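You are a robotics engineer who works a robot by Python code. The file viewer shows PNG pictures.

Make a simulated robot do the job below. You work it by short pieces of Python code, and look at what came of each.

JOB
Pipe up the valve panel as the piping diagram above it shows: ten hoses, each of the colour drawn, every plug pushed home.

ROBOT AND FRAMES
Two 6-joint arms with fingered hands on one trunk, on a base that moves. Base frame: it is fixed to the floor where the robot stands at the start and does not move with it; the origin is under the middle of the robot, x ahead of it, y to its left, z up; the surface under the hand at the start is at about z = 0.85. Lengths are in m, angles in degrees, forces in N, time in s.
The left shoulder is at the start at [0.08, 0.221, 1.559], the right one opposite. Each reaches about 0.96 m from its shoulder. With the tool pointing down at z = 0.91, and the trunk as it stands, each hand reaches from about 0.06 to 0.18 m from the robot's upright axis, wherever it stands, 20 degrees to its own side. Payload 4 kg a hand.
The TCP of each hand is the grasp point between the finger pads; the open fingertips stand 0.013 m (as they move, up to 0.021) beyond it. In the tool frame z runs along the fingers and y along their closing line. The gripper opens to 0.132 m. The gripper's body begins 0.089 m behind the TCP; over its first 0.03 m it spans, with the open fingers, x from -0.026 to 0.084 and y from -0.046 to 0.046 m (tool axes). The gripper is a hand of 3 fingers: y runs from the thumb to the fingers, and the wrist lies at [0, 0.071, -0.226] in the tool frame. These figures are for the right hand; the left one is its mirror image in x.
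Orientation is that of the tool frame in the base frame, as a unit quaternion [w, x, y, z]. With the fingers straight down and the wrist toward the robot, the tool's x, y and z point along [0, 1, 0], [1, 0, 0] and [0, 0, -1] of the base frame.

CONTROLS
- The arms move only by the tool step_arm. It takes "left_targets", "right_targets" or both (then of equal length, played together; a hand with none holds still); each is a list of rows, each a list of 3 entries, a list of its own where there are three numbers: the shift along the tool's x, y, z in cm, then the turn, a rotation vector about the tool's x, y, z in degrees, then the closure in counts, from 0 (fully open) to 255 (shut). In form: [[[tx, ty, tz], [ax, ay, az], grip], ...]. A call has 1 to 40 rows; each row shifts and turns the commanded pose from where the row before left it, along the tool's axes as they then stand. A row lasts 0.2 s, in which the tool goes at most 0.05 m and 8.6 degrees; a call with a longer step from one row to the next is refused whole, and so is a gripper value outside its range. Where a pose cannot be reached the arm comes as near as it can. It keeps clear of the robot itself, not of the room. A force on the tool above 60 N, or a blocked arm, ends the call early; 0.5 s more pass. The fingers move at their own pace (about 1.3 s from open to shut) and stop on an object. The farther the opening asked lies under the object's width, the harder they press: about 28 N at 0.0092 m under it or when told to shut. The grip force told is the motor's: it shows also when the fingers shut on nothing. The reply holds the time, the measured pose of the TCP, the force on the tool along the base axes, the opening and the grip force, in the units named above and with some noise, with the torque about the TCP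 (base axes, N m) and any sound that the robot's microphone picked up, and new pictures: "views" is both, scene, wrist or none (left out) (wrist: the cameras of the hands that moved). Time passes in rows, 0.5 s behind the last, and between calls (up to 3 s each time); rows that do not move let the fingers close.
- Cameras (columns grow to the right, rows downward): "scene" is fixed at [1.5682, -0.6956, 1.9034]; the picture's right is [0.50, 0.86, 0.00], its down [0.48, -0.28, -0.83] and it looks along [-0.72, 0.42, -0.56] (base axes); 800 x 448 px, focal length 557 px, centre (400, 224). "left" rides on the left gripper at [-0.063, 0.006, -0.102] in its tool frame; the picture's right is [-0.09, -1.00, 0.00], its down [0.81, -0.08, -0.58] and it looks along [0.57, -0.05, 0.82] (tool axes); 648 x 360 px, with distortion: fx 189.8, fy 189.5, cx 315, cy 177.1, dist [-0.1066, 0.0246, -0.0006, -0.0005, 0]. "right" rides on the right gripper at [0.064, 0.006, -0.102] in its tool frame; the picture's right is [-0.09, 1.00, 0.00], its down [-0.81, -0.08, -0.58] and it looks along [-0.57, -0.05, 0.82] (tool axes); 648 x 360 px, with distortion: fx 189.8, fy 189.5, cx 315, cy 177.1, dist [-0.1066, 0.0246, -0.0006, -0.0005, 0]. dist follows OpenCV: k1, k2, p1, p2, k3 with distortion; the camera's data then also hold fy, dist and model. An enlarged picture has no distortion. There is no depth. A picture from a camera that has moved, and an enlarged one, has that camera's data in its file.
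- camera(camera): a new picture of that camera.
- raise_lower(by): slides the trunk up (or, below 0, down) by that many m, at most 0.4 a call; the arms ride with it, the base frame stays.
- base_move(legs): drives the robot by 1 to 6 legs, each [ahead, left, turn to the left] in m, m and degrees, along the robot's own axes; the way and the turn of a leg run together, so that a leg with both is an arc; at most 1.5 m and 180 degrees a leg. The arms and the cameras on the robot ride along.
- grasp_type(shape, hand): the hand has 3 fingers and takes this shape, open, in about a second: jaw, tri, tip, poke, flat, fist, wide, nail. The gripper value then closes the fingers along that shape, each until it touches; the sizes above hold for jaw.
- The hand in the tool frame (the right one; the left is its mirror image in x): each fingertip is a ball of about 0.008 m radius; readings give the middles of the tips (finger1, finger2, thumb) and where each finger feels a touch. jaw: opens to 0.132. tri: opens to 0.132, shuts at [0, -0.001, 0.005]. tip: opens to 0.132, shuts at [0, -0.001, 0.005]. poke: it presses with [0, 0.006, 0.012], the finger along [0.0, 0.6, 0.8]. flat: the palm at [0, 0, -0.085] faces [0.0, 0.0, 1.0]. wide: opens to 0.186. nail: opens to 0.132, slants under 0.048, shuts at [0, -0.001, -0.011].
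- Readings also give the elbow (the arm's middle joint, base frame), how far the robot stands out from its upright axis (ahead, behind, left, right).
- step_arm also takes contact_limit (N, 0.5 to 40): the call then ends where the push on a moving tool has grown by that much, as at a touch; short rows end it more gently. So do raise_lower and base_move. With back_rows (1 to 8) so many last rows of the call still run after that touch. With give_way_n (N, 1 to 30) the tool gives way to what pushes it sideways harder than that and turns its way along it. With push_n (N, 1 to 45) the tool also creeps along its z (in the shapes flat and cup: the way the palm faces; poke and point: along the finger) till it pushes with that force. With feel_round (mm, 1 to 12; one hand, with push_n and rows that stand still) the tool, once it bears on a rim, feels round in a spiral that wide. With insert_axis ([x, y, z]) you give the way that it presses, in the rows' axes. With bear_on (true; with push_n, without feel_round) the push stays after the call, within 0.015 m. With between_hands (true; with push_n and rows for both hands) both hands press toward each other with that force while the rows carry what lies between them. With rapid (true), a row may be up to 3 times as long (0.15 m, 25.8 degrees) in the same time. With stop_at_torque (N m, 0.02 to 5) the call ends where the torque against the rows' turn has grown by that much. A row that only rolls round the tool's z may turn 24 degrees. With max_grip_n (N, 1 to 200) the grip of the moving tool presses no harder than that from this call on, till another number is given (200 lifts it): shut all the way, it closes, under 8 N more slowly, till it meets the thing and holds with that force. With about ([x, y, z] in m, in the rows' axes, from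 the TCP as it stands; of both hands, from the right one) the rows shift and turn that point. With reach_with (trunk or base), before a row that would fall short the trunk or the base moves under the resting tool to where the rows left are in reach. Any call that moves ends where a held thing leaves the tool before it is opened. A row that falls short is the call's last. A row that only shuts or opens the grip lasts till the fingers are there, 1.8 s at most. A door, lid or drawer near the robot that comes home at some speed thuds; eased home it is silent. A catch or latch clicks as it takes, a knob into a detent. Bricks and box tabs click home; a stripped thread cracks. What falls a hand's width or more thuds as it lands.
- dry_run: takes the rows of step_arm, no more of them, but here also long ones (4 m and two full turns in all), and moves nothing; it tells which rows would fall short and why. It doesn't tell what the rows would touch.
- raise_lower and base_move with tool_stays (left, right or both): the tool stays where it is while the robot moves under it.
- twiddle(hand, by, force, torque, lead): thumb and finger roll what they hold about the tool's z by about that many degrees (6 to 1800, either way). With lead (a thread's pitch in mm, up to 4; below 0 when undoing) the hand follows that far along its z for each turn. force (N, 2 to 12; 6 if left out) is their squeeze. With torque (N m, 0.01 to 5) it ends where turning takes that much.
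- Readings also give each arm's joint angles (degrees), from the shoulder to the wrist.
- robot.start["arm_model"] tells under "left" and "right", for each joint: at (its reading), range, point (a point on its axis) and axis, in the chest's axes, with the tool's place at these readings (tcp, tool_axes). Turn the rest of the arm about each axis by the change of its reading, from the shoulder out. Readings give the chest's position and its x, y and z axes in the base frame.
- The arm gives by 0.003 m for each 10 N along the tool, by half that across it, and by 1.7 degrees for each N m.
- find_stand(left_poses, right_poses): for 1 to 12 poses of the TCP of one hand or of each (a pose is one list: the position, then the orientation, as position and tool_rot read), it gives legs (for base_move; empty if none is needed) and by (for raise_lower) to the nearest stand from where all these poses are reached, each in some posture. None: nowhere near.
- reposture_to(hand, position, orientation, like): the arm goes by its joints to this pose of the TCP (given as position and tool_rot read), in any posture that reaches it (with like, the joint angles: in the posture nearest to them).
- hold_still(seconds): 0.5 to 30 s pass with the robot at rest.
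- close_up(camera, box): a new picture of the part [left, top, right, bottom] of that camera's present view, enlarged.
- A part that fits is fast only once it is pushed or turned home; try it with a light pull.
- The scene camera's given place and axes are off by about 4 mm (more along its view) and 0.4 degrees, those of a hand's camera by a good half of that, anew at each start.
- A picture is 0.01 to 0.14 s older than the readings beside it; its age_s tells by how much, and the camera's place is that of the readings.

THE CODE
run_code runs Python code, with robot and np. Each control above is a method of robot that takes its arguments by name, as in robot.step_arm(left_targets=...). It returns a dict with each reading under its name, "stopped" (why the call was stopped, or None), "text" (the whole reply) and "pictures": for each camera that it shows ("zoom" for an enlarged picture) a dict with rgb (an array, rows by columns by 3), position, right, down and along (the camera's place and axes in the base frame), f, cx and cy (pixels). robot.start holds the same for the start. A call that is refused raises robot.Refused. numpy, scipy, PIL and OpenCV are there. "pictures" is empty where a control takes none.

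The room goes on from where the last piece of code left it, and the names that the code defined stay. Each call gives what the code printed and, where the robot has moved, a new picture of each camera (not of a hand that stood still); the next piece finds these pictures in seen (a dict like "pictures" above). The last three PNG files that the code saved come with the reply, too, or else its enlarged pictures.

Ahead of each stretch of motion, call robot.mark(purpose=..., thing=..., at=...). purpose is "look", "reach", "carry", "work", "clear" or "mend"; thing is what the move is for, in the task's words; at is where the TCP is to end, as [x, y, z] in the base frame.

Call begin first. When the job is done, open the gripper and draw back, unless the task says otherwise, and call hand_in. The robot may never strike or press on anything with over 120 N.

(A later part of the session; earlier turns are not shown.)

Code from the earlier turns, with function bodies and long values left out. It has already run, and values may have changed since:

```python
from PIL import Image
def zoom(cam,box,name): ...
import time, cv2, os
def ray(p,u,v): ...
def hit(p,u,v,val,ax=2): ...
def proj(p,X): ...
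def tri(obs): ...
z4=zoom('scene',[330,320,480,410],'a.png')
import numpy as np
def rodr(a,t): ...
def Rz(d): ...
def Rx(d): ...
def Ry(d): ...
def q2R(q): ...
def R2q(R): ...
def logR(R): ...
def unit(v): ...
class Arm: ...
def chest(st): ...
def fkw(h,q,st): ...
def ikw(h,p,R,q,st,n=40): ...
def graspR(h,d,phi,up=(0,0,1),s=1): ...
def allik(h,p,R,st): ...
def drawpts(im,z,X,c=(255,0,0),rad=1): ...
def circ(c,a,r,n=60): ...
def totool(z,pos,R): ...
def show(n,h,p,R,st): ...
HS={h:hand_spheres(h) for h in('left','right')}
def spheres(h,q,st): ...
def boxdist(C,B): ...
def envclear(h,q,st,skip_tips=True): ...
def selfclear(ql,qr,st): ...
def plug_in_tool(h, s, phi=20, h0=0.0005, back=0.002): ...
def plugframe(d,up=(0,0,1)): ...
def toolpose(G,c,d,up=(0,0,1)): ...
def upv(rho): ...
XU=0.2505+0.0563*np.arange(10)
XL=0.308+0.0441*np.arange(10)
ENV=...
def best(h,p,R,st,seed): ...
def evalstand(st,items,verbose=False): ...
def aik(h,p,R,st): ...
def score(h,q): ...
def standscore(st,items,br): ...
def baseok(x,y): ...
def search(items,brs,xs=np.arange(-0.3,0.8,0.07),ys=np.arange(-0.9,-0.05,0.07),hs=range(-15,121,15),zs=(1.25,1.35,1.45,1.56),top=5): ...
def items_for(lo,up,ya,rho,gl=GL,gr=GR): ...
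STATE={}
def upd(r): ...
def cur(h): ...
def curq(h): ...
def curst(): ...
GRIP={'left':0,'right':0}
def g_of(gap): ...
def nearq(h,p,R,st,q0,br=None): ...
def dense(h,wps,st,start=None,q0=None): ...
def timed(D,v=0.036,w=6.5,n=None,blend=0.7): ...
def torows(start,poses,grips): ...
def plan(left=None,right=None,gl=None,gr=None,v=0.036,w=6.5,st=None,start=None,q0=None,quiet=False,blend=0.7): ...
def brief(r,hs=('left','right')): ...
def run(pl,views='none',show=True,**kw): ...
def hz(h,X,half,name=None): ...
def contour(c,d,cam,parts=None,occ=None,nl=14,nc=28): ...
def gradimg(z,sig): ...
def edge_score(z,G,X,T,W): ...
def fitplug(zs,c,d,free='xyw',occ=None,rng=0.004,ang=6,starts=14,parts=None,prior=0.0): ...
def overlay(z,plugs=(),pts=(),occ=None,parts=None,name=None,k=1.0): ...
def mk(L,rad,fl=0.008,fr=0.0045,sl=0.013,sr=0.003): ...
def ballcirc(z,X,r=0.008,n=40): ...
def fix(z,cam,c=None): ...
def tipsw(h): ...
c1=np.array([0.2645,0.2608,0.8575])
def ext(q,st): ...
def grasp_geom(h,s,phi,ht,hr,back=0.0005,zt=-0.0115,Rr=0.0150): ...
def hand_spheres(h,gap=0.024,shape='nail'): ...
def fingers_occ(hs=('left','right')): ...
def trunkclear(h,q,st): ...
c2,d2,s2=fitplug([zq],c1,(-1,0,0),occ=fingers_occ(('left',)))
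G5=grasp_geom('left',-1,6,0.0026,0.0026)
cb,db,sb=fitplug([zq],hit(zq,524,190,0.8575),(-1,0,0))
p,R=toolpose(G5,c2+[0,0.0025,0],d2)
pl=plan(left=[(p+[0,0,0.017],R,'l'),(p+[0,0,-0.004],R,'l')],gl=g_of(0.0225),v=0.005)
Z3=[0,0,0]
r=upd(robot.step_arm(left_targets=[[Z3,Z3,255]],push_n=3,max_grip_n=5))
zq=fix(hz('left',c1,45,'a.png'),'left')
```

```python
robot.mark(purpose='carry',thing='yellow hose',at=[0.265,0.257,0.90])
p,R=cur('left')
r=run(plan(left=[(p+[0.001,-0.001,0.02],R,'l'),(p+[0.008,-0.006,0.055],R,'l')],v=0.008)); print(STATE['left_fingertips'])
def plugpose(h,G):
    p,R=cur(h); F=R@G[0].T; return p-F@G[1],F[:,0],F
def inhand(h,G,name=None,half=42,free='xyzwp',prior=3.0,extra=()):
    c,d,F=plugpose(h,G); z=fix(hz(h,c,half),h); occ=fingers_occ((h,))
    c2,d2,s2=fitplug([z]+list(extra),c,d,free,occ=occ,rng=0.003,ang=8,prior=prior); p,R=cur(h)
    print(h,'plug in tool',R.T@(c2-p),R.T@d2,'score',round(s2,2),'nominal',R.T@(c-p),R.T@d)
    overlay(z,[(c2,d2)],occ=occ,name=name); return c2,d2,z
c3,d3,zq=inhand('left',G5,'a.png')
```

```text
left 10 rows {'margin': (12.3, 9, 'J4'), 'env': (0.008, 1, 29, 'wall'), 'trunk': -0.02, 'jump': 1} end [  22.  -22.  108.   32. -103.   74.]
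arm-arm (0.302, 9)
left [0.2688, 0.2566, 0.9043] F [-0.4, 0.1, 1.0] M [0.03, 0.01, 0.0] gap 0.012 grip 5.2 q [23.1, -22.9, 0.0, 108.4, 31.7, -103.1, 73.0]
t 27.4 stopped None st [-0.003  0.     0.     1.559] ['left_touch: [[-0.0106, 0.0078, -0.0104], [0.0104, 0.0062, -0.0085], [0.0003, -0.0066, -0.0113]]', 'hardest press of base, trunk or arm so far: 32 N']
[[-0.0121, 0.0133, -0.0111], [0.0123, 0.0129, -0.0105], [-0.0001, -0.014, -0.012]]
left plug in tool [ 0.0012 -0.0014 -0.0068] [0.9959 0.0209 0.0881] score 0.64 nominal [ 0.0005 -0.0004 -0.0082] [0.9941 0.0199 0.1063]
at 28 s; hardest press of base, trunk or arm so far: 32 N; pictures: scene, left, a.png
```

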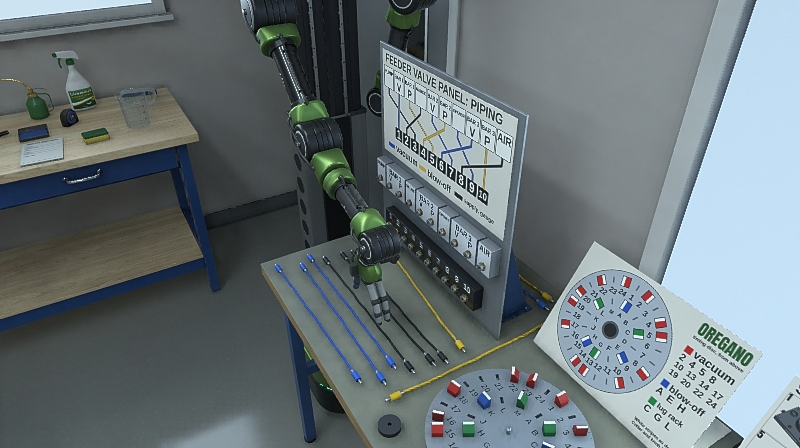

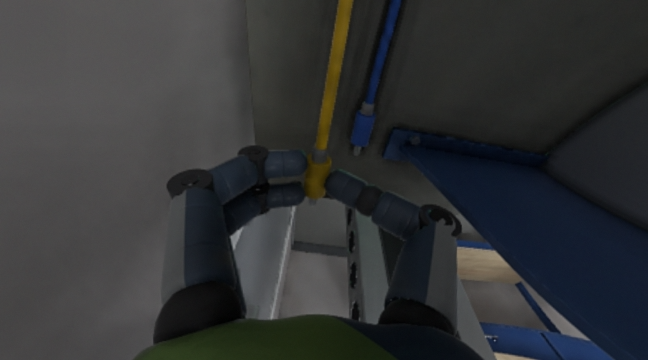

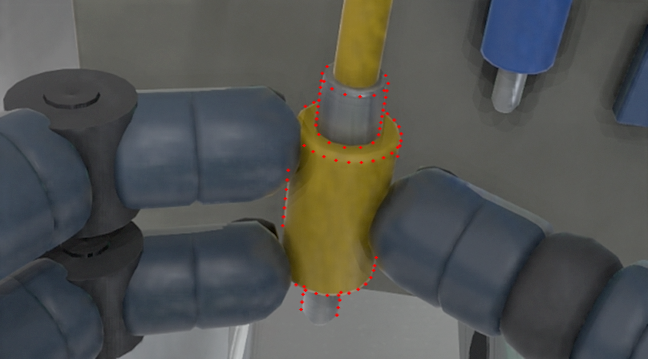

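```python
p,R=cur('left')
robot.mark(purpose='carry',thing='yellow hose',at=[0.33,0.25,1.0])
pl=plan(left=[(p+[0.03,-0.01,0.045],Rz(-6)@R,'l'),(p+[0.085,-0.02,0.10],Rz(-20)@R@Ry(0),'l')],v=0.02)
for rho in (0,10,20):
    R2=Rz(-25)@Rx(0)@R@Rx(-rho); print(rho,np.round(aik('left',p+[0.085,-0.02,0.10],R2,curst())[0]))
for rho in (-20,-10,0,10,20):
    R2=R@Rx(rho); print(rho,np.round(aik('left',p+[0.03,-0.02,0.10],R2,curst())[0]),R2[:,2])
```

```text
left 9 rows {'margin': (-8.3, 8, 'J4'), 'env': (0.013, 0, 29, 'wall'), 'trunk': -0.017, 'jump': 3} end [  11.   -9.  113.   34. -123.   78.]
arm-arm (0.302, 8)
0 [  10.   -8.  113.   33. -126.   74.]
10 [   3.  -11.  117.   24. -121.   74.]
20 [  -4.  -14.  119.   14. -115.   77.]
-20 [  -3.  -20.  124.   17. -108.  100.] [-0.1086  0.4089 -0.9061]
-10 [   7.  -20.  124.   27. -110.   94.] [-0.1093  0.2443 -0.9635]
0 [  16.  -19.  122.   37. -114.   90.] [-0.1068  0.0723 -0.9916]
10 [  24.  -18.  119.   46. -118.   87.] [-0.101  -0.1019 -0.9897]
20 [  31.  -16.  114.   55. -122.   85.] [-0.0921 -0.273  -0.9576]
at 28 s; hardest press of base, trunk or arm so far: 32 N; pictures: none, as the robot has not moved
```

```python
st=curst()
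def showq(h,q,st=None):
    st=st or curst(); p,R,P,A=fkw(h,np.array(q,float),st); print(h,q,'tcp',p.round(3),'x',R[:,0].round(2),'z',R[:,2].round(2),'wrist',P[4].round(3),'elbow',P[2].round(2),envclear(h,np.array(q,float),st),round(trunkclear(h,np.array(q,float),st),3)); return p,R
W=[showq('left',q) for q in[(12,-12,122,20,-108,75),(4,5,132,8,-108,55),(-1,22,138,0,-108,0),(-3,26,140,0,-108,-70)]]
for q in[(0,-5,110,0,-105,0),(5,-10,120,0,-100,0),(10,-10,125,0,-100,60)]: showq('right',q)
pl=plan(left=[(p_,R_,'j') for p_,R_ in W[:2]],v=0.03)
print(np.array([t[0] for t in pl['poses']['left']])[::2])
print(robot.dry_run(left_targets=pl['rows']['left'])['text'])
```

```text
left (12, -12, 122, 20, -108, 75) tcp [0.399 0.298 1.032] x [-0.98  0.14 -0.13] z [ 0.18  0.36 -0.92] wrist [0.364 0.282 1.266] elbow [0.04 0.21 1.18] (np.float64(0.03463925291444232), 4, 'wall') 0.025
left (4, 5, 132, 8, -108, 55) tcp [0.562 0.297 1.242] x [-0.7   0.56 -0.45] z [ 0.71  0.46 -0.54] wrist [0.408 0.244 1.413] elbow [0.15 0.23 1.19] (np.float64(0.04691125311046891), 4, 'wall') 0.114
left (-1, 22, 138, 0, -108, 0) tcp [0.633 0.211 1.471] x [0.02 1.   0.  ] z [ 1.   -0.02  0.03] wrist [0.405 0.215 1.534] elbow [0.25 0.22 1.23] (np.float64(0.06845295755772363), 36, 'brA16') 0.207
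left (-3, 26, 140, 0, -108, -70) tcp [0.592 0.108 1.472] x [0.52 0.32 0.8 ] z [ 0.73 -0.64 -0.22] wrist [0.395 0.204 1.561] elbow [0.28 0.21 1.24] (np.float64(0.03657636390788625), 9, 'panel') 0.226
right (0, -5, 110, 0, -105, 0) tcp [ 0.513 -0.221  1.016] x [ 0.  1. -0.] z [ 0.64 -0.   -0.77] wrist [ 0.422 -0.221  1.234] elbow [ 0.08 -0.22  1.18] (np.float64(0.1340150168747723), 26, 'U3') 0.057
right (5, -10, 120, 0, -100, 0) tcp [ 0.509 -0.259  1.065] x [ 0.09  1.   -0.  ] z [ 0.76 -0.07 -0.64] wrist [ 0.383 -0.248  1.264] elbow [ 0.05 -0.22  1.18] (np.float64(0.17091762611066985), 26, 'U3') 0.035
right (10, -10, 125, 0, -100, 60) tcp [ 0.456 -0.368  1.094] x [0.91 0.35 0.22] z [ 0.4  -0.64 -0.66] wrist [ 0.371 -0.273  1.293] elbow [ 0.05 -0.22  1.18] (np.float64(0.21861198175265506), 34, 'blocks') 0.034
left 18 rows {'margin': (7.0, 15, 'J4'), 'env': (0.012, 0, 29, 'wall'), 'trunk': -0.017, 'jump': 2} end [   4.    5.  132.    8. -108.   55.]
arm-arm (0.302, 17)
[[0.2743 0.2588 0.9082]
 [0.311  0.2752 0.9379]
 [0.3511 0.2887 0.9763]
 [0.3883 0.2966 1.0189]
 [0.4287 0.3023 1.0585]
 [0.4686 0.3056 1.0992]
 [0.5045 0.3057 1.1437]
 [0.5357 0.3027 1.1915]
 [0.5589 0.2981 1.2355]]
every row is in reach
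left fingertips at the last pose, as now bent (base frame): [[0.563, 0.292, 1.263], [0.547, 0.305, 1.252], [0.551, 0.279, 1.239]]
at 28 s; hardest press of base, trunk or arm so far: 32 N; pictures: scene
```

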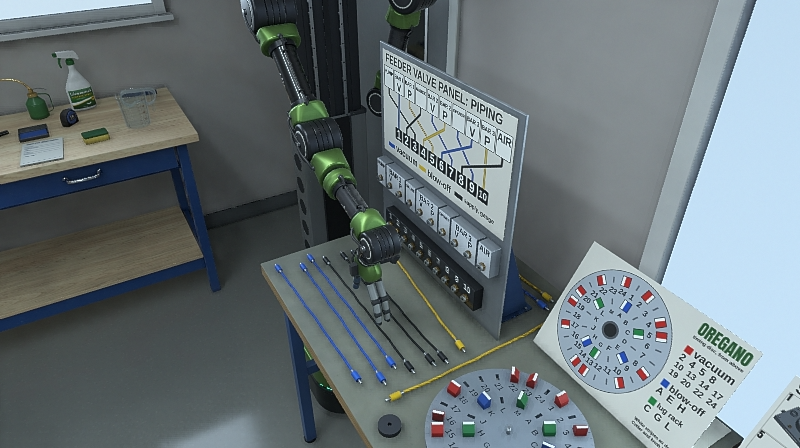

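```python
rs=np.random.RandomState(1); res=[]
lo=np.array([-10,-10,110,-90,-109,-120]); hi=np.array([25,40,142,90,-60,120])
for k in range(30000):
    q=rs.uniform(lo,hi); p,R,P,A=fkw('left',q,st); d=R[:,0]
    ang=np.arccos(np.clip(d[2],-1,1))  # bend needed to hang
    rb=0.06; hd=-d[:2]/max(np.linalg.norm(d[:2]),1e-6)
    f=p-0.02*d; hang=f[:2]+hd*rb*(1-np.cos(ang)); zend=f[2]-rb*np.sin(ang)-(0.445-rb*ang)-0.047
    if zend<0.895 or zend>0.95 or ang>1.9 or not 0.14<hang[1]<0.32: continue
    C,rr=spheres('left',q,st); xm=max((C[:,0]+rr)[C[:,2]-rr<1.48].max(),hang[0]+0.03)
    if xm>0.62: continue
    e=envclear('left',q,st)[0]
    if e>0.035: res.append((round(xm,3),q.round(),p.round(3),d.round(2),hang.round(2),round(e,3)))
res.sort(key=lambda a:a[0]); [print(a) for a in res[:12]];
```

```text
(np.float64(0.59), array([  -4.,   23.,  142.,   -6.,  -99., -116.]), array([0.569, 0.125, 1.425]), array([ 0.38, -0.45,  0.81]), array([0.55, 0.14]), np.float64(0.044))
(np.float64(0.597), array([  -7.,   23.,  138.,  -46.,  -94., -115.]), array([0.593, 0.255, 1.419]), array([ 0.6 , -0.32,  0.74]), array([0.57, 0.27]), np.float64(0.05))
(np.float64(0.6), array([  11.,   23.,  137.,   19., -105.,  -77.]), array([0.587, 0.162, 1.445]), array([0.58, 0.25, 0.78]), array([0.56, 0.15]), np.float64(0.035))
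(np.float64(0.601), array([   4.,   20.,  140.,    8.,  -93., -118.]), array([0.572, 0.142, 1.413]), array([ 0.3 , -0.46,  0.84]), array([0.56, 0.16]), np.float64(0.066))
(np.float64(0.603), array([ -9.,  -7., 142., -38., -86.,  31.]), array([0.525, 0.32 , 1.363]), array([-0.6 ,  0.8 , -0.02]), array([0.57, 0.25]), np.float64(0.053))
(np.float64(0.604), array([  -7.,   12.,  136.,  -52.,  -70., -120.]), array([0.602, 0.286, 1.393]), array([ 0.55, -0.61,  0.58]), array([0.57, 0.32]), np.float64(0.046))
(np.float64(0.605), array([  3.,  -7., 141.,   6., -63.,  -5.]), array([0.579, 0.221, 1.406]), array([0.05, 1.  , 0.01]), array([0.58, 0.14]), np.float64(0.08))
(np.float64(0.607), array([  -5.,   26.,  139.,  -16., -103., -102.]), array([0.596, 0.147, 1.43 ]), array([ 0.51, -0.17,  0.84]), array([0.58, 0.15]), np.float64(0.058))
(np.float64(0.607), array([  -5.,   30.,  139.,  -26., -104., -113.]), array([0.598, 0.189, 1.448]), array([ 0.52, -0.3 ,  0.8 ]), array([0.58, 0.2 ]), np.float64(0.062))
(np.float64(0.608), array([  7.,  11., 142.,   7., -77., -96.]), array([0.584, 0.165, 1.431]), array([ 0.24, -0.04,  0.97]), array([0.58, 0.17]), np.float64(0.063))
(np.float64(0.609), array([ 12.,   5., 141.,  11., -69., -74.]), array([0.585, 0.206, 1.44 ]), array([0.18, 0.38, 0.91]), array([0.58, 0.19]), np.float64(0.037))
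(np.float64(0.613), array([ -7.,  -8., 139., -36., -64.,  -3.]), array([0.569, 0.245, 1.397]), array([-0.25,  0.84,  0.48]), array([0.58, 0.2 ]), np.float64(0.078))
at 28 s; hardest press of base, trunk or arm so far: 32 N; pictures: none, as the robot has not moved
```

```python
W=[showq('left',q) for q in[(10,-14,122,22,-108,75),(1,-2,134,10,-102,52),(2,3,139,8,-86,-10),(8,9,140,8,-76,-80)]]
pl=plan(left=[(p_,R_,'j') for p_,R_ in W],v=0.03,blend=1.5)
print(np.array([t[0] for t in pl['poses']['left']])[::3])
print(robot.dry_run(left_targets=pl['rows']['left'][:40])['text'])
```

```text
left (10, -14, 122, 22, -108, 75) tcp [0.384 0.276 1.021] x [-0.98  0.19 -0.11] z [ 0.17  0.32 -0.93] wrist [0.356 0.27  1.256] elbow [0.02 0.21 1.19] (np.float64(0.049855234072652674), 29, 'wall') 0.018
left (1, -2, 134, 10, -102, 52) tcp [0.545 0.26  1.216] x [-0.62  0.62 -0.48] z [ 0.77  0.37 -0.52] wrist [0.381 0.226 1.384] elbow [0.1  0.22 1.18] (np.float64(0.07905811961591859), 4, 'wall') 0.073
left (2, 3, 139, 8, -86, -10) tcp [0.604 0.194 1.388] x [0.17 0.98 0.06] z [ 0.98 -0.18  0.11] wrist [0.375 0.231 1.433] elbow [0.13 0.22 1.19] (np.float64(0.07446999016436633), 26, 'panel') 0.101
left (8, 9, 140, 8, -76, -80) tcp [0.594 0.175 1.427] x [0.28 0.25 0.93] z [ 0.78 -0.62 -0.07] wrist [0.379 0.263 1.468] elbow [0.17 0.23 1.19] (np.float64(0.055815524180613516), 29, 'wall') 0.141
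left 38 rows {'margin': (7.0, 36, 'J2'), 'env': (0.013, 0, 29, 'wall'), 'trunk': -0.017, 'jump': 6} end [  8.   9. 140.   8. -76. -80.]
arm-arm (0.302, 37)
[[0.2745 0.2583 0.9087]
 [0.3331 0.2731 0.9625]
 [0.3938 0.2769 1.0262]
 [0.4574 0.2772 1.0875]
 [0.5112 0.2702 1.157 ]
 [0.552  0.2573 1.2256]
 [0.5807 0.2413 1.2779]
 [0.5974 0.222  1.3281]
 [0.6036 0.2011 1.3736]
 [0.6038 0.1853 1.4031]
 [0.6012 0.1754 1.4187]
 [0.5974 0.1715 1.426 ]
 [0.5945 0.1742 1.4272]]
every row is in reach
left fingertips at the last pose, as now bent (base frame): [[0.575, 0.166, 1.421], [0.581, 0.172, 1.444], [0.592, 0.19, 1.423]]
at 28 s; hardest press of base, trunk or arm so far: 32 N; pictures: scene
```

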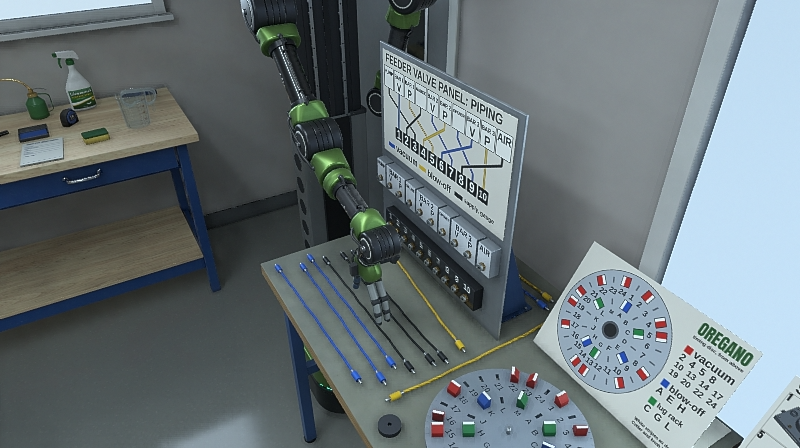

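```python
W=[showq('left',q) for q in[(10,-14,122,22,-108,75),(1,-2,134,8,-102,52),(0,3,139,-8,-86,-5),(0,11,140,-28,-77,-72)]]
pl=plan(left=[(p_,R_,'j') for p_,R_ in W[:2]],v=0.03,blend=1.5)
robot.mark(purpose='carry',thing='yellow hose',at=W[3][0].tolist())
r=run(pl,max_grip_n=12); print(STATE['left_fingertips'])
c3,d3,zq=inhand('left',G5,'a.png')
```

```text
left (10, -14, 122, 22, -108, 75) tcp [0.384 0.276 1.021] x [-0.98  0.19 -0.11] z [ 0.17  0.32 -0.93] wrist [0.356 0.27  1.256] elbow [0.02 0.21 1.19] (np.float64(0.049855234072652674), 29, 'wall') 0.018
left (1, -2, 134, 8, -102, 52) tcp [0.544 0.268 1.217] x [-0.64  0.62 -0.46] z [ 0.76  0.4  -0.51] wrist [0.381 0.226 1.384] elbow [0.1  0.22 1.18] (np.float64(0.07330298472791182), 4, 'wall') 0.073
left (0, 3, 139, -8, -86, -5) tcp [0.606 0.242 1.386] x [-0.06  0.99  0.16] z [0.99 0.04 0.1 ] wrist [0.375 0.221 1.433] elbow [0.13 0.22 1.19] (np.float64(0.0802), 37, 'wall') 0.1
left (0, 11, 140, -28, -77, -72) tcp [0.617 0.241 1.438] x [0.16 0.17 0.97] z [ 0.97 -0.21 -0.12] wrist [0.385 0.221 1.479] elbow [0.19 0.22 1.2 ] (np.float64(0.05861263819968278), 17, 'wall') 0.145
left 17 rows {'margin': (7.7, 6, 'J4'), 'env': (0.013, 0, 29, 'wall'), 'trunk': -0.017, 'jump': 3} end [   1.   -2.  134.    8. -102.   52.]
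arm-arm (0.302, 16)
left [0.5426, 0.2663, 1.2166] F [-0.7, 0.1, -0.5] M [0.0, -0.02, -0.04] gap 0.0001 grip 11.7 q [0.4, -2.8, 0.0, 135.4, 7.4, -102.5, 52.3]
t 31.7 stopped stopped in row 17 (left hand): the held thing left the tool; the commanded pose is now the measured one st [-0.002 -0.     0.     1.559] ['heard: thud', 'hardest press of base, trunk or arm so far: 32 N', 'stopped in row 17 (left hand): the held thing left the tool; the commanded pose is now the measured one']
[[-0.0121, 0.0041, -0.013], [0.0113, 0.0038, -0.0122], [-0.0001, -0.0032, -0.0154]]
left plug in tool [ 0.0008 -0.0007 -0.0084] [0.9925 0.0246 0.12  ] score 0.06 nominal [ 0.0005 -0.0004 -0.0082] [0.9941 0.0199 0.1063]
at 33 s; hardest press of base, trunk or arm so far: 32 N; pictures: scene, left, a.png
```

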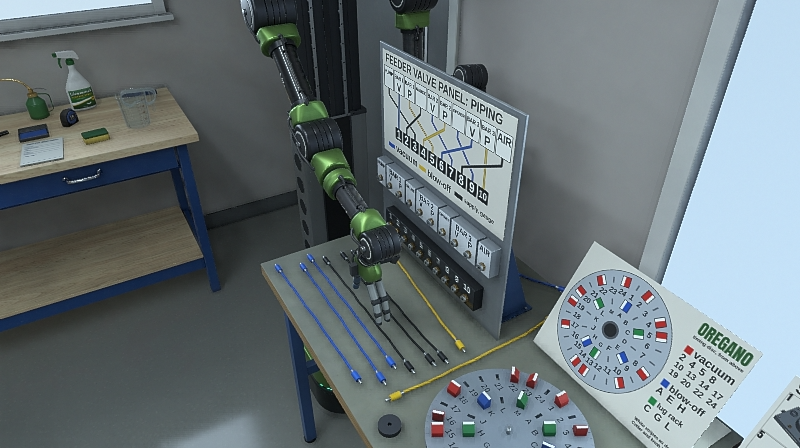

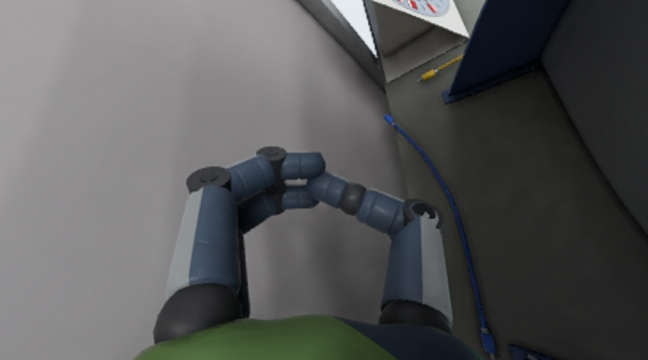

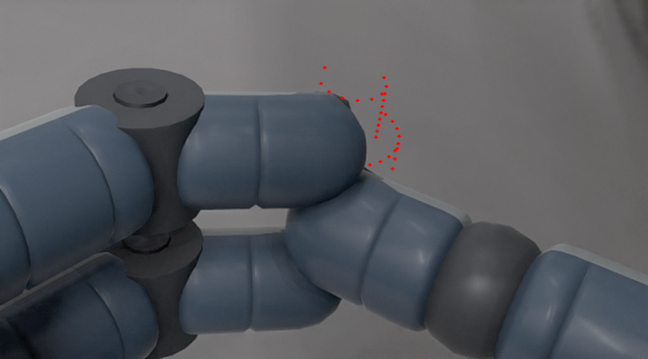

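```python
def bright(z,name,g=0.55,k=1):
    im=(255*(z['rgb']/255.)**g).astype(np.uint8)
    if k!=1: im=cv2.resize(im,None,fx=k,fy=k,interpolation=cv2.INTER_CUBIC)
    Image.fromarray(im).save(name)
za=zoom('left',[330,20,560,200],'a.png'); bright(za,'a.png',k=1.5)
zb=zoom('left',[380,180,648,360],'b.png'); bright(zb,'b.png',k=1.5)
zc=zoom('scene',[490,240,610,330],'c.png'); bright(zc,'c.png',0.7)
P=fix(seen['left'],'left')
for n,p_ in dict(b4b=(389,119),b4a=(489,343),mid=(453,207),y2b=(429,75),edge=(411,196),edge2=(387,92)).items(): print(n,hit(P,*p_,0.857))
```

```text
b4b [0.7517 0.3257 0.857 ]
b4a [0.2809 0.2239 0.857 ]
mid [0.5168 0.2349 0.857 ]
y2b [0.8182 0.2124 0.857 ]
edge [0.5519 0.3112 0.857 ]
edge2 [0.8285 0.3153 0.857 ]
at 33 s; hardest press of base, trunk or arm so far: 32 N; pictures: a.png, b.png, c.png
```

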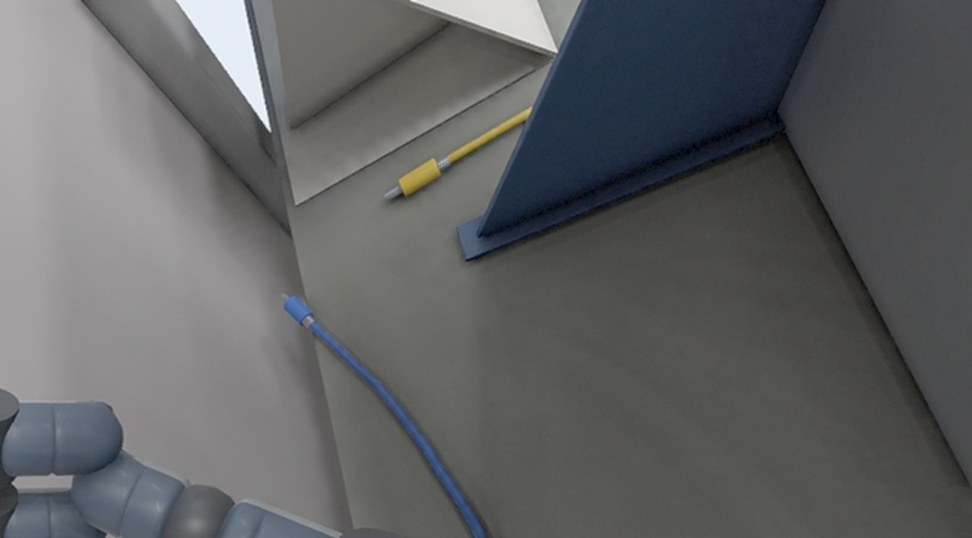

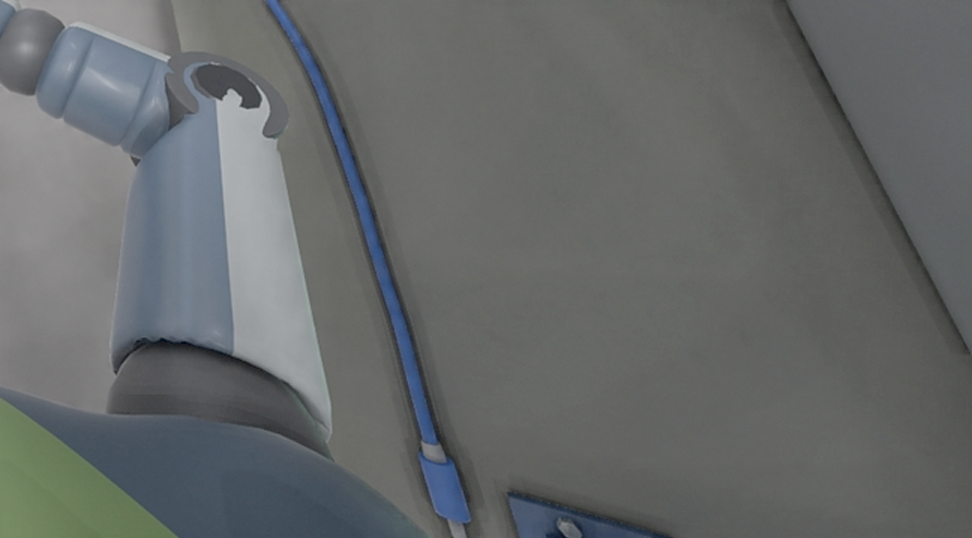

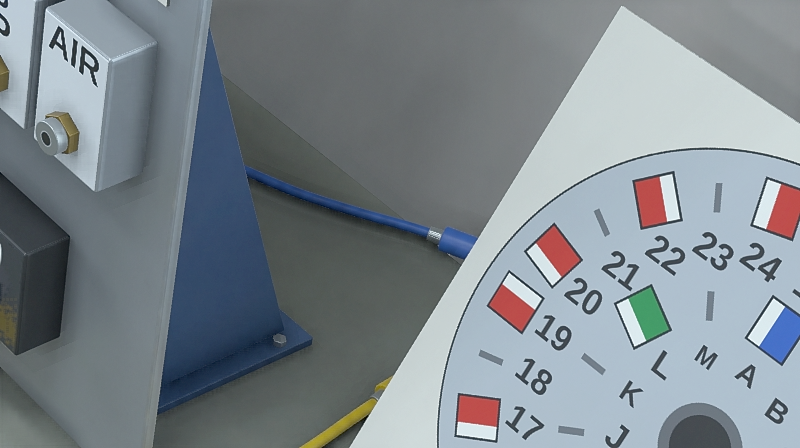

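```python
HS['left']=hand_spheres('left',0.013,'nail'); HS['right']=hand_spheres('right',0.013,'nail')
def geoms(phi): return grasp_geom('left',-1,phi,0.0024,0.0024,Rr=0.014),grasp_geom('right',-1,phi,0.0024,0.0024,Rr=0.014)
def items2(lo,up,ya,rho,phl=12,phr=6):
    gl=geoms(phl)[0]; gr=geoms(phr)[1]
    return [('pickL','left',toolpose(gl,(0.765,ya,0.8575),(1,0,0))),('pickR','right',toolpose(gr,(0.255,ya,0.8575),(-1,0,0))),
      ('lo','left',toolpose(gl,(XL[lo],-0.016,0.94),(0,1,0),upv(rho))),('up','right',toolpose(gr,(XU[up],-0.016,1.078),(0,1,0),upv(0)))]
b0=[dict(left=0,right=0)]
for args in[(9,8,-0.054,50),(8,6,-0.24,60),(7,9,-0.114,85),(6,4,-0.279,60),(5,7,-0.34,85)]:
    print(args,[(float(a[0]),a[1]) for a in search(items2(*args),b0,xs=np.arange(0.3,0.8,0.05),ys=np.arange(-0.85,-0.55,0.05),hs=range(60,121,10),zs=(1.3,1.36,1.42,1.48,1.54),top=3)])
st=(0.5,-0.62,90,1.42)
for phi in(4,8,12,16):
    out=[]
    for rho in(0,30,45,60,70,80,90,100):
        p,R=toolpose(geoms(phi)[0],(XL[7],-0.016,0.94),(0,1,0),upv(rho)); q=aik('left',p,R,st)[0]; e=envclear('left',q,st); out.append((rho,round(e[0]*1e3),e[1],e[2]))
    print(phi,out)
```

```text
(9, 8, -0.054, 50) [(3.5, (0.4, -0.65, 60, 1.3)), (2.5, (0.4, -0.65, 70, 1.36)), (-2.2, (0.4, -0.65, 70, 1.3))]
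(8, 6, -0.24, 60) [(19.7, (0.4, -0.65, 60, 1.54)), (17.9, (0.3, -0.7, 60, 1.36)), (17.6, (0.4, -0.7, 70, 1.48))]
(7, 9, -0.114, 85) [(15.7, (0.4, -0.7, 60, 1.3)), (12.5, (0.4, -0.7, 70, 1.36)), (11.8, (0.35, -0.7, 60, 1.3))]
(6, 4, -0.279, 60) [(16.7, (0.45, -0.65, 70, 1.54)), (16.1, (0.4, -0.65, 60, 1.48)), (15.2, (0.4, -0.65, 70, 1.54))]
(5, 7, -0.34, 85) [(24.8, (0.4, -0.65, 60, 1.54)), (21.7, (0.45, -0.65, 60, 1.54)), (21.3, (0.35, -0.7, 70, 1.48))]
4 [(0, -12, 24, 'U7'), (30, -17, 24, 'U5'), (45, -13, 25, 'U5'), (60, -15, 29, 'U3'), (70, -18, 29, 'U3'), (80, -12, 22, 'L4'), (90, -18, 24, 'L4'), (100, -17, 25, 'L3')]
8 [(0, -10, 23, 'U6'), (30, -7, 24, 'U5'), (45, -1, 25, 'U5'), (60, -4, 29, 'U3'), (70, -3, 29, 'U3'), (80, -15, 23, 'L4'), (90, -12, 23, 'L4'), (100, -5, 25, 'L3')]
12 [(0, -6, 23, 'U6'), (30, 4, 24, 'U5'), (45, 8, 2, 'manif'), (60, 8, 2, 'manif'), (70, 5, 23, 'L4'), (80, -7, 23, 'L4'), (90, -4, 23, 'L4'), (100, 3, 6, 'L5')]
16 [(0, 4, 23, 'U6'), (30, 9, 2, 'manif'), (45, 9, 2, 'manif'), (60, 9, 2, 'manif'), (70, 9, 2, 'manif'), (80, 3, 23, 'L4'), (90, 7, 23, 'L4'), (100, 3, 2, 'L6')]
at 33 s; hardest press of base, trunk or arm so far: 32 N; pictures: none, as the robot has not moved
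```

```python
ENV['bench']=[-1.45,-0.77,-2.2,-0.33,0,0.9]; ENV['leg1']=[0.215,0.267,-0.353,-0.30,0,0.8]
def legs_to(st,targets):
    """world way points (x,y,heading) -> legs, each an arc of constant twist"""
    x,y,h=st[:3]; L=[]
    for X,Y,H in targets:
        th=np.radians(H-h); d=(Rz(h).T@np.array([X-x,Y-y,0]))[:2]
        V=np.eye(2) if abs(th)<1e-6 else np.array([[np.sin(th),-(1-np.cos(th))],[1-np.cos(th),np.sin(th)]])/th
        a=np.linalg.solve(V,d); L.append([round(float(a[0]),4),round(float(a[1]),4),round(float(H-h),2)]); x,y,h=X,Y,H
    return L
def simlegs(st,legs,qs,n=12):
    x,y,h,z=st; worst={k:(9,) for k in('left','right','base')}
    for i,(a,b,t) in enumerate(legs):
        for k in range(n):
            d=Rz(h+t/n/2)@np.array([a/n,b/n,0]); x+=d[0];y+=d[1];h+=t/n
            for hh in qs:
                e=envclear(hh,qs[hh],(x,y,h,z))
                if e[0]<worst[hh][0]: worst[hh]=(round(float(e[0]),3),i,k,e[1],e[2])
            names=['bench','leg1','wall']; D=boxdist(np.array([[x,y,0.2]]),np.array([ENV[m] for m in names]))[0]-0.293
            if D.min()<worst['base'][0]: worst['base']=(round(float(D.min()),3),i,k,names[D.argmin()])
    print('end',np.round([x,y,h],3),worst)
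stB=(0.42,-0.66,60,1.36)
evalstand(stB,items2(9,8,-0.054,50),True)
qL=np.array([2,-8,128,10,-100,-70.]); qR=np.array([28,-5,130,-10,-100,-90.])
showq('left',qL); showq('right',qR); showq('left',qL,stB); showq('right',qR,stB)
L=legs_to(curst(),[(-0.36,-0.02,0),(-0.33,-0.36,0),(0.0,-0.78,25),(0.42,-0.68,60)]); print(L); simlegs(curst(),L,dict(left=qL,right=qR))
pl=plan(left=[(*fkw('left',qL,curst())[:2],'j')],right=[(*fkw('right',qR,curst())[:2],'j')],gl=g_of(0.025))
```

```text
pickL [ -20.   35.   61.  -21.  -69. -119.] 46 (np.float64(0.007028742465423985), 21, 'L9') 0.248
pickR none
lo [ -5.  23.  88.   9. -95. -41.] 20 (np.float64(0.008295198441774137), 2, 'manif') 0.207
up [ -30.   57.   57.  -37. -106. -100.] 9 (np.float64(0.009858451314203228), 0, 'U8') 0.303
left [   2.   -8.  128.   10. -100.  -70.] tcp [0.478 0.112 1.142] x [0.9  0.34 0.27] z [ 0.44 -0.72 -0.54] wrist [0.379 0.231 1.32 ] elbow [0.06 0.22 1.18] (np.float64(0.04419918240442326), 9, 'panel') 0.044
right [  28.   -5.  130.  -10. -100.  -90.] tcp [ 0.462 -0.366  1.139] x [-0.78  0.45 -0.42] z [ 0.57  0.26 -0.78] wrist [ 0.349 -0.366  1.347] elbow [ 0.08 -0.22  1.18] (np.float64(0.20697196299653708), 37, 'blocks') 0.065
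left [   2.   -8.  128.   10. -100.  -70.] tcp [ 0.562 -0.189  0.943] x [0.16 0.95 0.27] z [ 0.84  0.02 -0.54] wrist [ 0.41  -0.215  1.122] elbow [ 0.26 -0.49  0.98] (np.float64(0.06867081900396389), 17, 'table') 0.044
right [  28.   -5.  130.  -10. -100.  -90.] tcp [ 0.968 -0.441  0.94 ] x [-0.78 -0.45 -0.42] z [ 0.06  0.63 -0.78] wrist [ 0.912 -0.538  1.148] elbow [ 0.66 -0.7   0.98] (np.float64(0.12060855129169588), 9, 'table') 0.065
[[-0.3583, -0.0195, 0.0], [0.03, -0.34, 0.0], [0.2331, -0.4853, 25.0], [0.3831, -0.2133, 35.0]]
end [ 0.42 -0.68 60.  ] {'left': (0.002, 0, 5, 9, 'brA15'), 'right': (0.224, 0, 0, 37, 'blocks'), 'base': (0.068, 3, 11, 'leg1')}
left 21 rows {'margin': (12.7, 0, 'J4'), 'env': (0.044, 20, 9, 'panel'), 'trunk': 0.044, 'jump': 6} end [   2.   -8.  128.   10. -100.  -70.]
right 21 rows {'margin': (1.6, 0, 'J4'), 'env': (0.105, 2, 15, 'table'), 'trunk': 0.065, 'jump': 5} end [  28.   -5.  130.  -10. -100.  -90.]
arm-arm (0.296, 20)
at 33 s; hardest press of base, trunk or arm so far: 32 N; pictures: none, as the robot has not moved
```

```python
qL=np.array([9,-8,128,0,-100,-65.]); showq('left',qL)
L=legs_to(curst(),[(-0.36,-0.015,0),(-0.32,-0.38,0),(0.02,-0.80,25),(0.46,-0.67,60)]); print(L); simlegs(curst(),L,dict(left=qL,right=qR))
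pl=plan(left=[(*fkw('left',qL,curst())[:2],'j')],right=[(*fkw('right',qR,curst())[:2],'j')],gl=g_of(0.025),w=7.5)
evalstand((0.46,-0.67,60,1.38),items2(9,8,-0.054,50),True)
print(robot.dry_run(left_targets=pl['rows']['left'],right_targets=pl['rows']['right'])['text'])
```

```text
left [   9.   -8.  128.    0. -100.  -65.] tcp [0.498 0.203 1.128] x [0.78 0.55 0.31] z [ 0.6  -0.49 -0.63] wrist [0.375 0.267 1.32 ] elbow [0.06 0.22 1.18] (np.float64(0.05182912130861443), 29, 'wall') 0.044
[[-0.3583, -0.0145, 0.0], [0.04, -0.365, 0.0], [0.243, -0.4875, 25.0], [0.4187, -0.2046, 35.0]]
end [ 0.46 -0.67 60.  ] {'left': (0.022, 1, 4, 2, 'panel'), 'right': (0.224, 0, 0, 37, 'blocks'), 'base': (0.078, 3, 11, 'leg1')}
left 17 rows {'margin': (12.7, 0, 'J4'), 'env': (0.052, 16, 29, 'wall'), 'trunk': 0.044, 'jump': 8} end [   9.   -8.  128.   -0. -100.  -65.]
right 17 rows {'margin': (1.7, 0, 'J4'), 'env': (0.106, 1, 15, 'table'), 'trunk': 0.065, 'jump': 7} end [  28.   -5.  130.  -10. -100.  -90.]
arm-arm (0.294, 16)
pickL [ -17.   31.   66.  -19.  -68. -123.] 47 (np.float64(0.007028453727312842), 21, 'L9') 0.231
pickR none
lo [ -1.  20.  89.  10. -94. -46.] 21 (np.float64(0.00829517277289482), 2, 'manif') 0.197
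up [ -34.   59.   51.  -37. -104.  -94.] 11 (np.float64(0.009858606048173603), 0, 'U8') 0.295
every row is in reach
left fingertips at the last pose, as now bent (base frame): [[0.481, 0.201, 1.135], [0.5, 0.214, 1.142], [0.487, 0.213, 1.136]]
right fingertips at the last pose, as now bent (base frame): [[0.471, -0.296, 1.165], [0.49, -0.307, 1.176], [0.444, -0.428, 1.102]]
at 33 s; hardest press of base, trunk or arm so far: 32 N; pictures: scene
```

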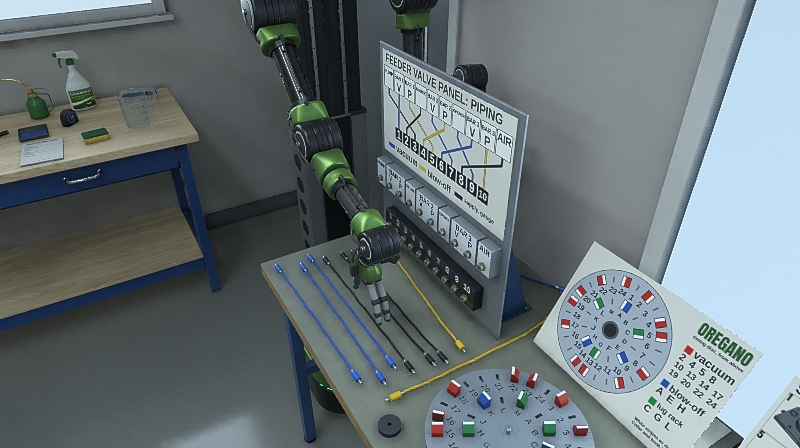

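```python
pl=plan(left=[(*fkw('left',qL,curst())[:2],'j')],right=[(*fkw('right',qR,curst())[:2],'j')],gl=g_of(0.025),gr=g_of(0.025),w=7.5,quiet=True)
robot.mark(purpose='clear',thing='hands, for the drive to the front of the panel',at=pl['end']['left'][0].tolist())
r=run(pl); print(STATE['right_fingertips'])
zr5=zoom('right',[150,110,480,330],'a.png')
zs1=zoom('scene',[262,235,395,310],'b.png')
zs2=zoom('scene',[372,200,492,312],'c.png')
```

```text
left [0.4975, 0.2036, 1.1287] F [-0.4, 0.9, 0.3] M [-0.01, 0.04, -0.02] gap 0.0243 grip 0.1 q [9.2, -8.5, 0.0, 128.8, 0.1, -100.1, -65.1]
right [0.4598, -0.3652, 1.1413] F [-0.1, -0.2, -0.5] M [-0.03, 0.01, -0.01] gap 0.025 grip 0.0 q [28.3, -5.3, 0.0, 130.9, -9.8, -100.9, -90.3]
t 37.7 stopped None st [-0.003 -0.     0.     1.558] ['hardest press of base, trunk or arm so far: 32 N']
[[0.0113, 0.02, 0.0053], [-0.0114, 0.0199, 0.0049], [-0.0005, -0.0211, 0.0036]]
at 38 s; hardest press of base, trunk or arm so far: 32 N; pictures: scene, right, left, a.png, b.png, c.png
```

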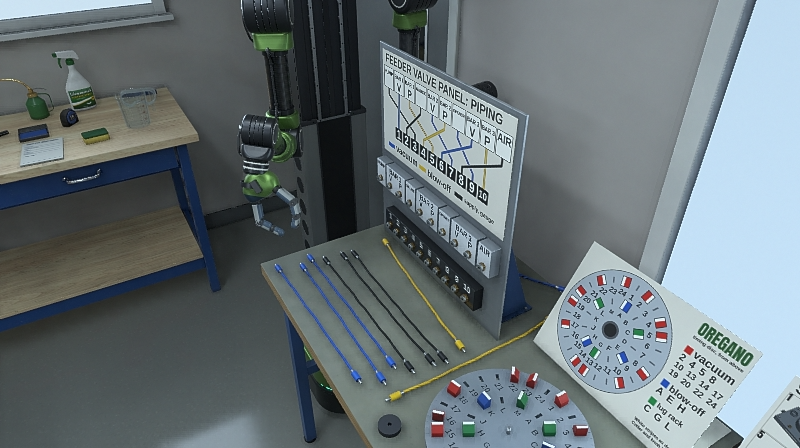

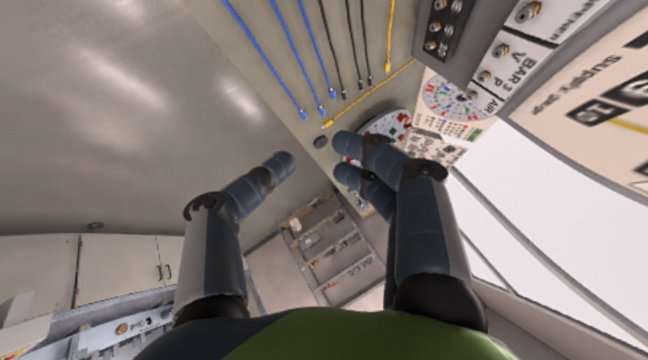

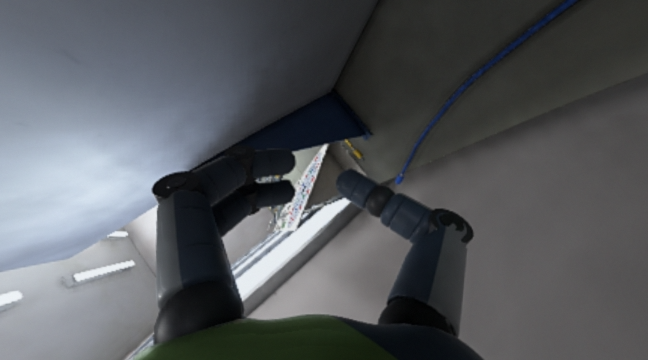

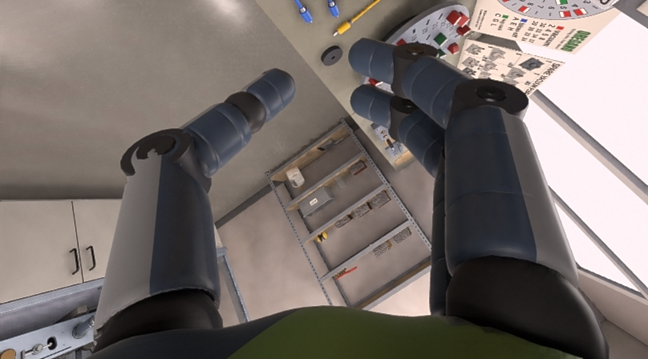

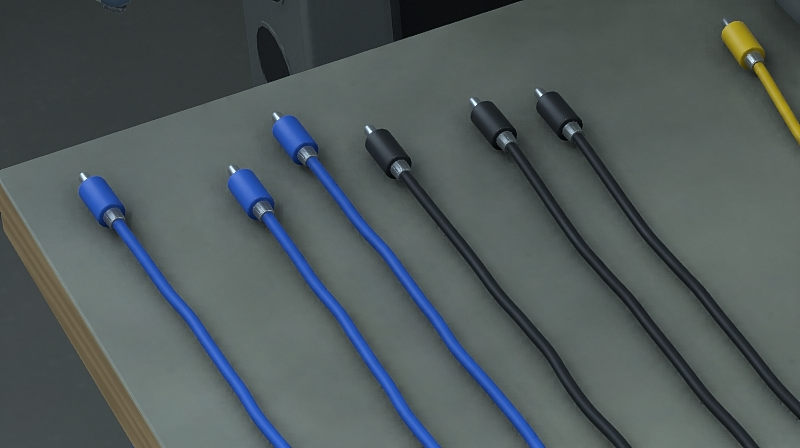

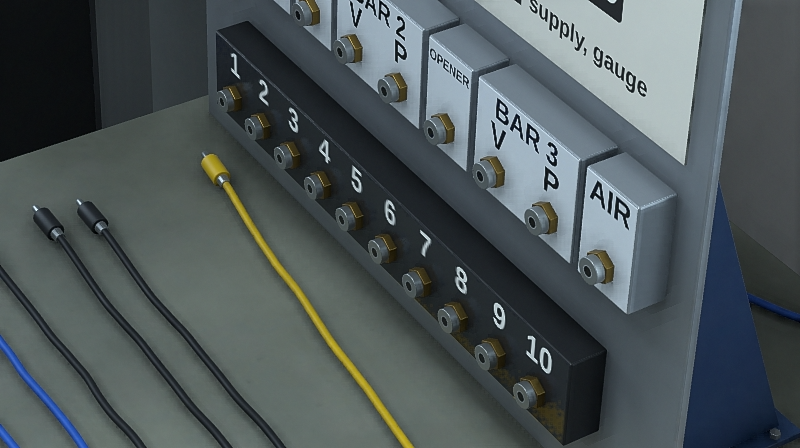

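```python
PL={}
for n,(z,u,v,d) in dict(b1a=(zs1,101,200,-1),b2a=(zs1,251,193,-1),b3a=(zs1,295,139,-1),k1a=(zs1,387,153,-1),k2a=(zs1,493,124,-1),k3a=(zs1,559,115,-1),y1a=(zs1,743,44,-1),
     b1b=(z4,158,281,1),b2b=(z4,280,285,1),b3b=(z4,329,209,1),k1b=(z4,420,229,1),k2b=(z4,524,194,1),k3b=(z4,587,182,1),y1b=(z4,674,126,1),y2a=(z4,351,378,0)).items():
    c_,d_,s_=fitplug([z],hit(z,u,v,0.8575),(d,0,0) if d else (0,-1,0),rng=0.002,starts=6); PL[n]=(c_,d_); print(n,c_,round(np.degrees(np.arctan2(d_[1],d_[0])),1),round(s_,2))
SZ=[zoom('scene',b,'tmp.png') for b in([372,165,505,240],[372,205,505,280],[385,240,518,315])]
os.remove('tmp.png')
L=legs_to(curst(),[(-0.40,-0.015,0),(-0.36,-0.38,0),(0.02,-0.80,25),(0.46,-0.67,60)]); simlegs(curst(),L,dict(left=curq('left'),right=curq('right')))
robot.mark(purpose='reach',thing='yellow hose in front of the panel',at=[0.77,-0.055,0.86])
r=upd(robot.base_move(legs=L)); brief(r); print(r['robot x, y, heading'])
```

```text
b1a [ 0.2413 -0.3463  0.8575] -177.2 0.88
b2a [ 0.2737 -0.279   0.8575] -178.8 0.87
b3a [ 0.2429 -0.2421  0.8575] -178.5 0.87
k1a [ 0.2773 -0.2053  0.8575] -179.3 0.75
k2a [ 0.2827 -0.148   0.8575] -179.8 0.76
k3a [ 0.2927 -0.1147  0.8575] -179.7 0.73
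y1a [ 0.2862 -0.0011  0.8575] 173.7 0.9
b1b [ 0.7306 -0.3294  0.8575] 1.8 0.89
b2b [ 0.7634 -0.2799  0.8575] -0.4 0.89
b3b [ 0.7326 -0.2355  0.8575] 0.2 0.89
k1b [ 0.7673 -0.2036  0.8575] 0.2 0.78
k2b [ 0.7729 -0.1473  0.8575] 0.3 0.78
k3b [ 0.7827 -0.1159  0.8575] 0.3 0.78
y1b [ 0.7735 -0.0556  0.8575] -6.1 0.92
y2a [ 0.8282 -0.2777  0.8575] -88.9 0.85
end [ 0.46 -0.67 60.  ] {'left': (0.052, 0, 0, 29, 'wall'), 'right': (0.227, 0, 0, 37, 'blocks'), 'base': (0.078, 3, 11, 'leg1')}
left [0.5227, -0.1389, 1.1299] F [-0.1, 0.2, 0.2] M [-0.02, -0.05, -0.01] gap 0.0244 grip 0.0 q [9.2, -8.6, 0.0, 128.9, 0.1, -100.1, -65.1]
right [1.0029, -0.4494, 1.1415] F [-0.4, -0.5, -0.3] M [0.0, -0.03, 0.05] gap 0.025 grip 0.1 q [28.2, -5.4, 0.0, 131.1, -9.9, -100.6, -90.2]
t 48.5 stopped None st [ 0.459 -0.677 60.869  1.559] ['hardest press of base, trunk or arm so far: 32 N']
[0.458, -0.6725, 61.1]
at 48 s; hardest press of base, trunk or arm so far: 32 N; pictures: scene, right, left, 099_zoom.png, 100_zoom.png, 101_zoom.png
```

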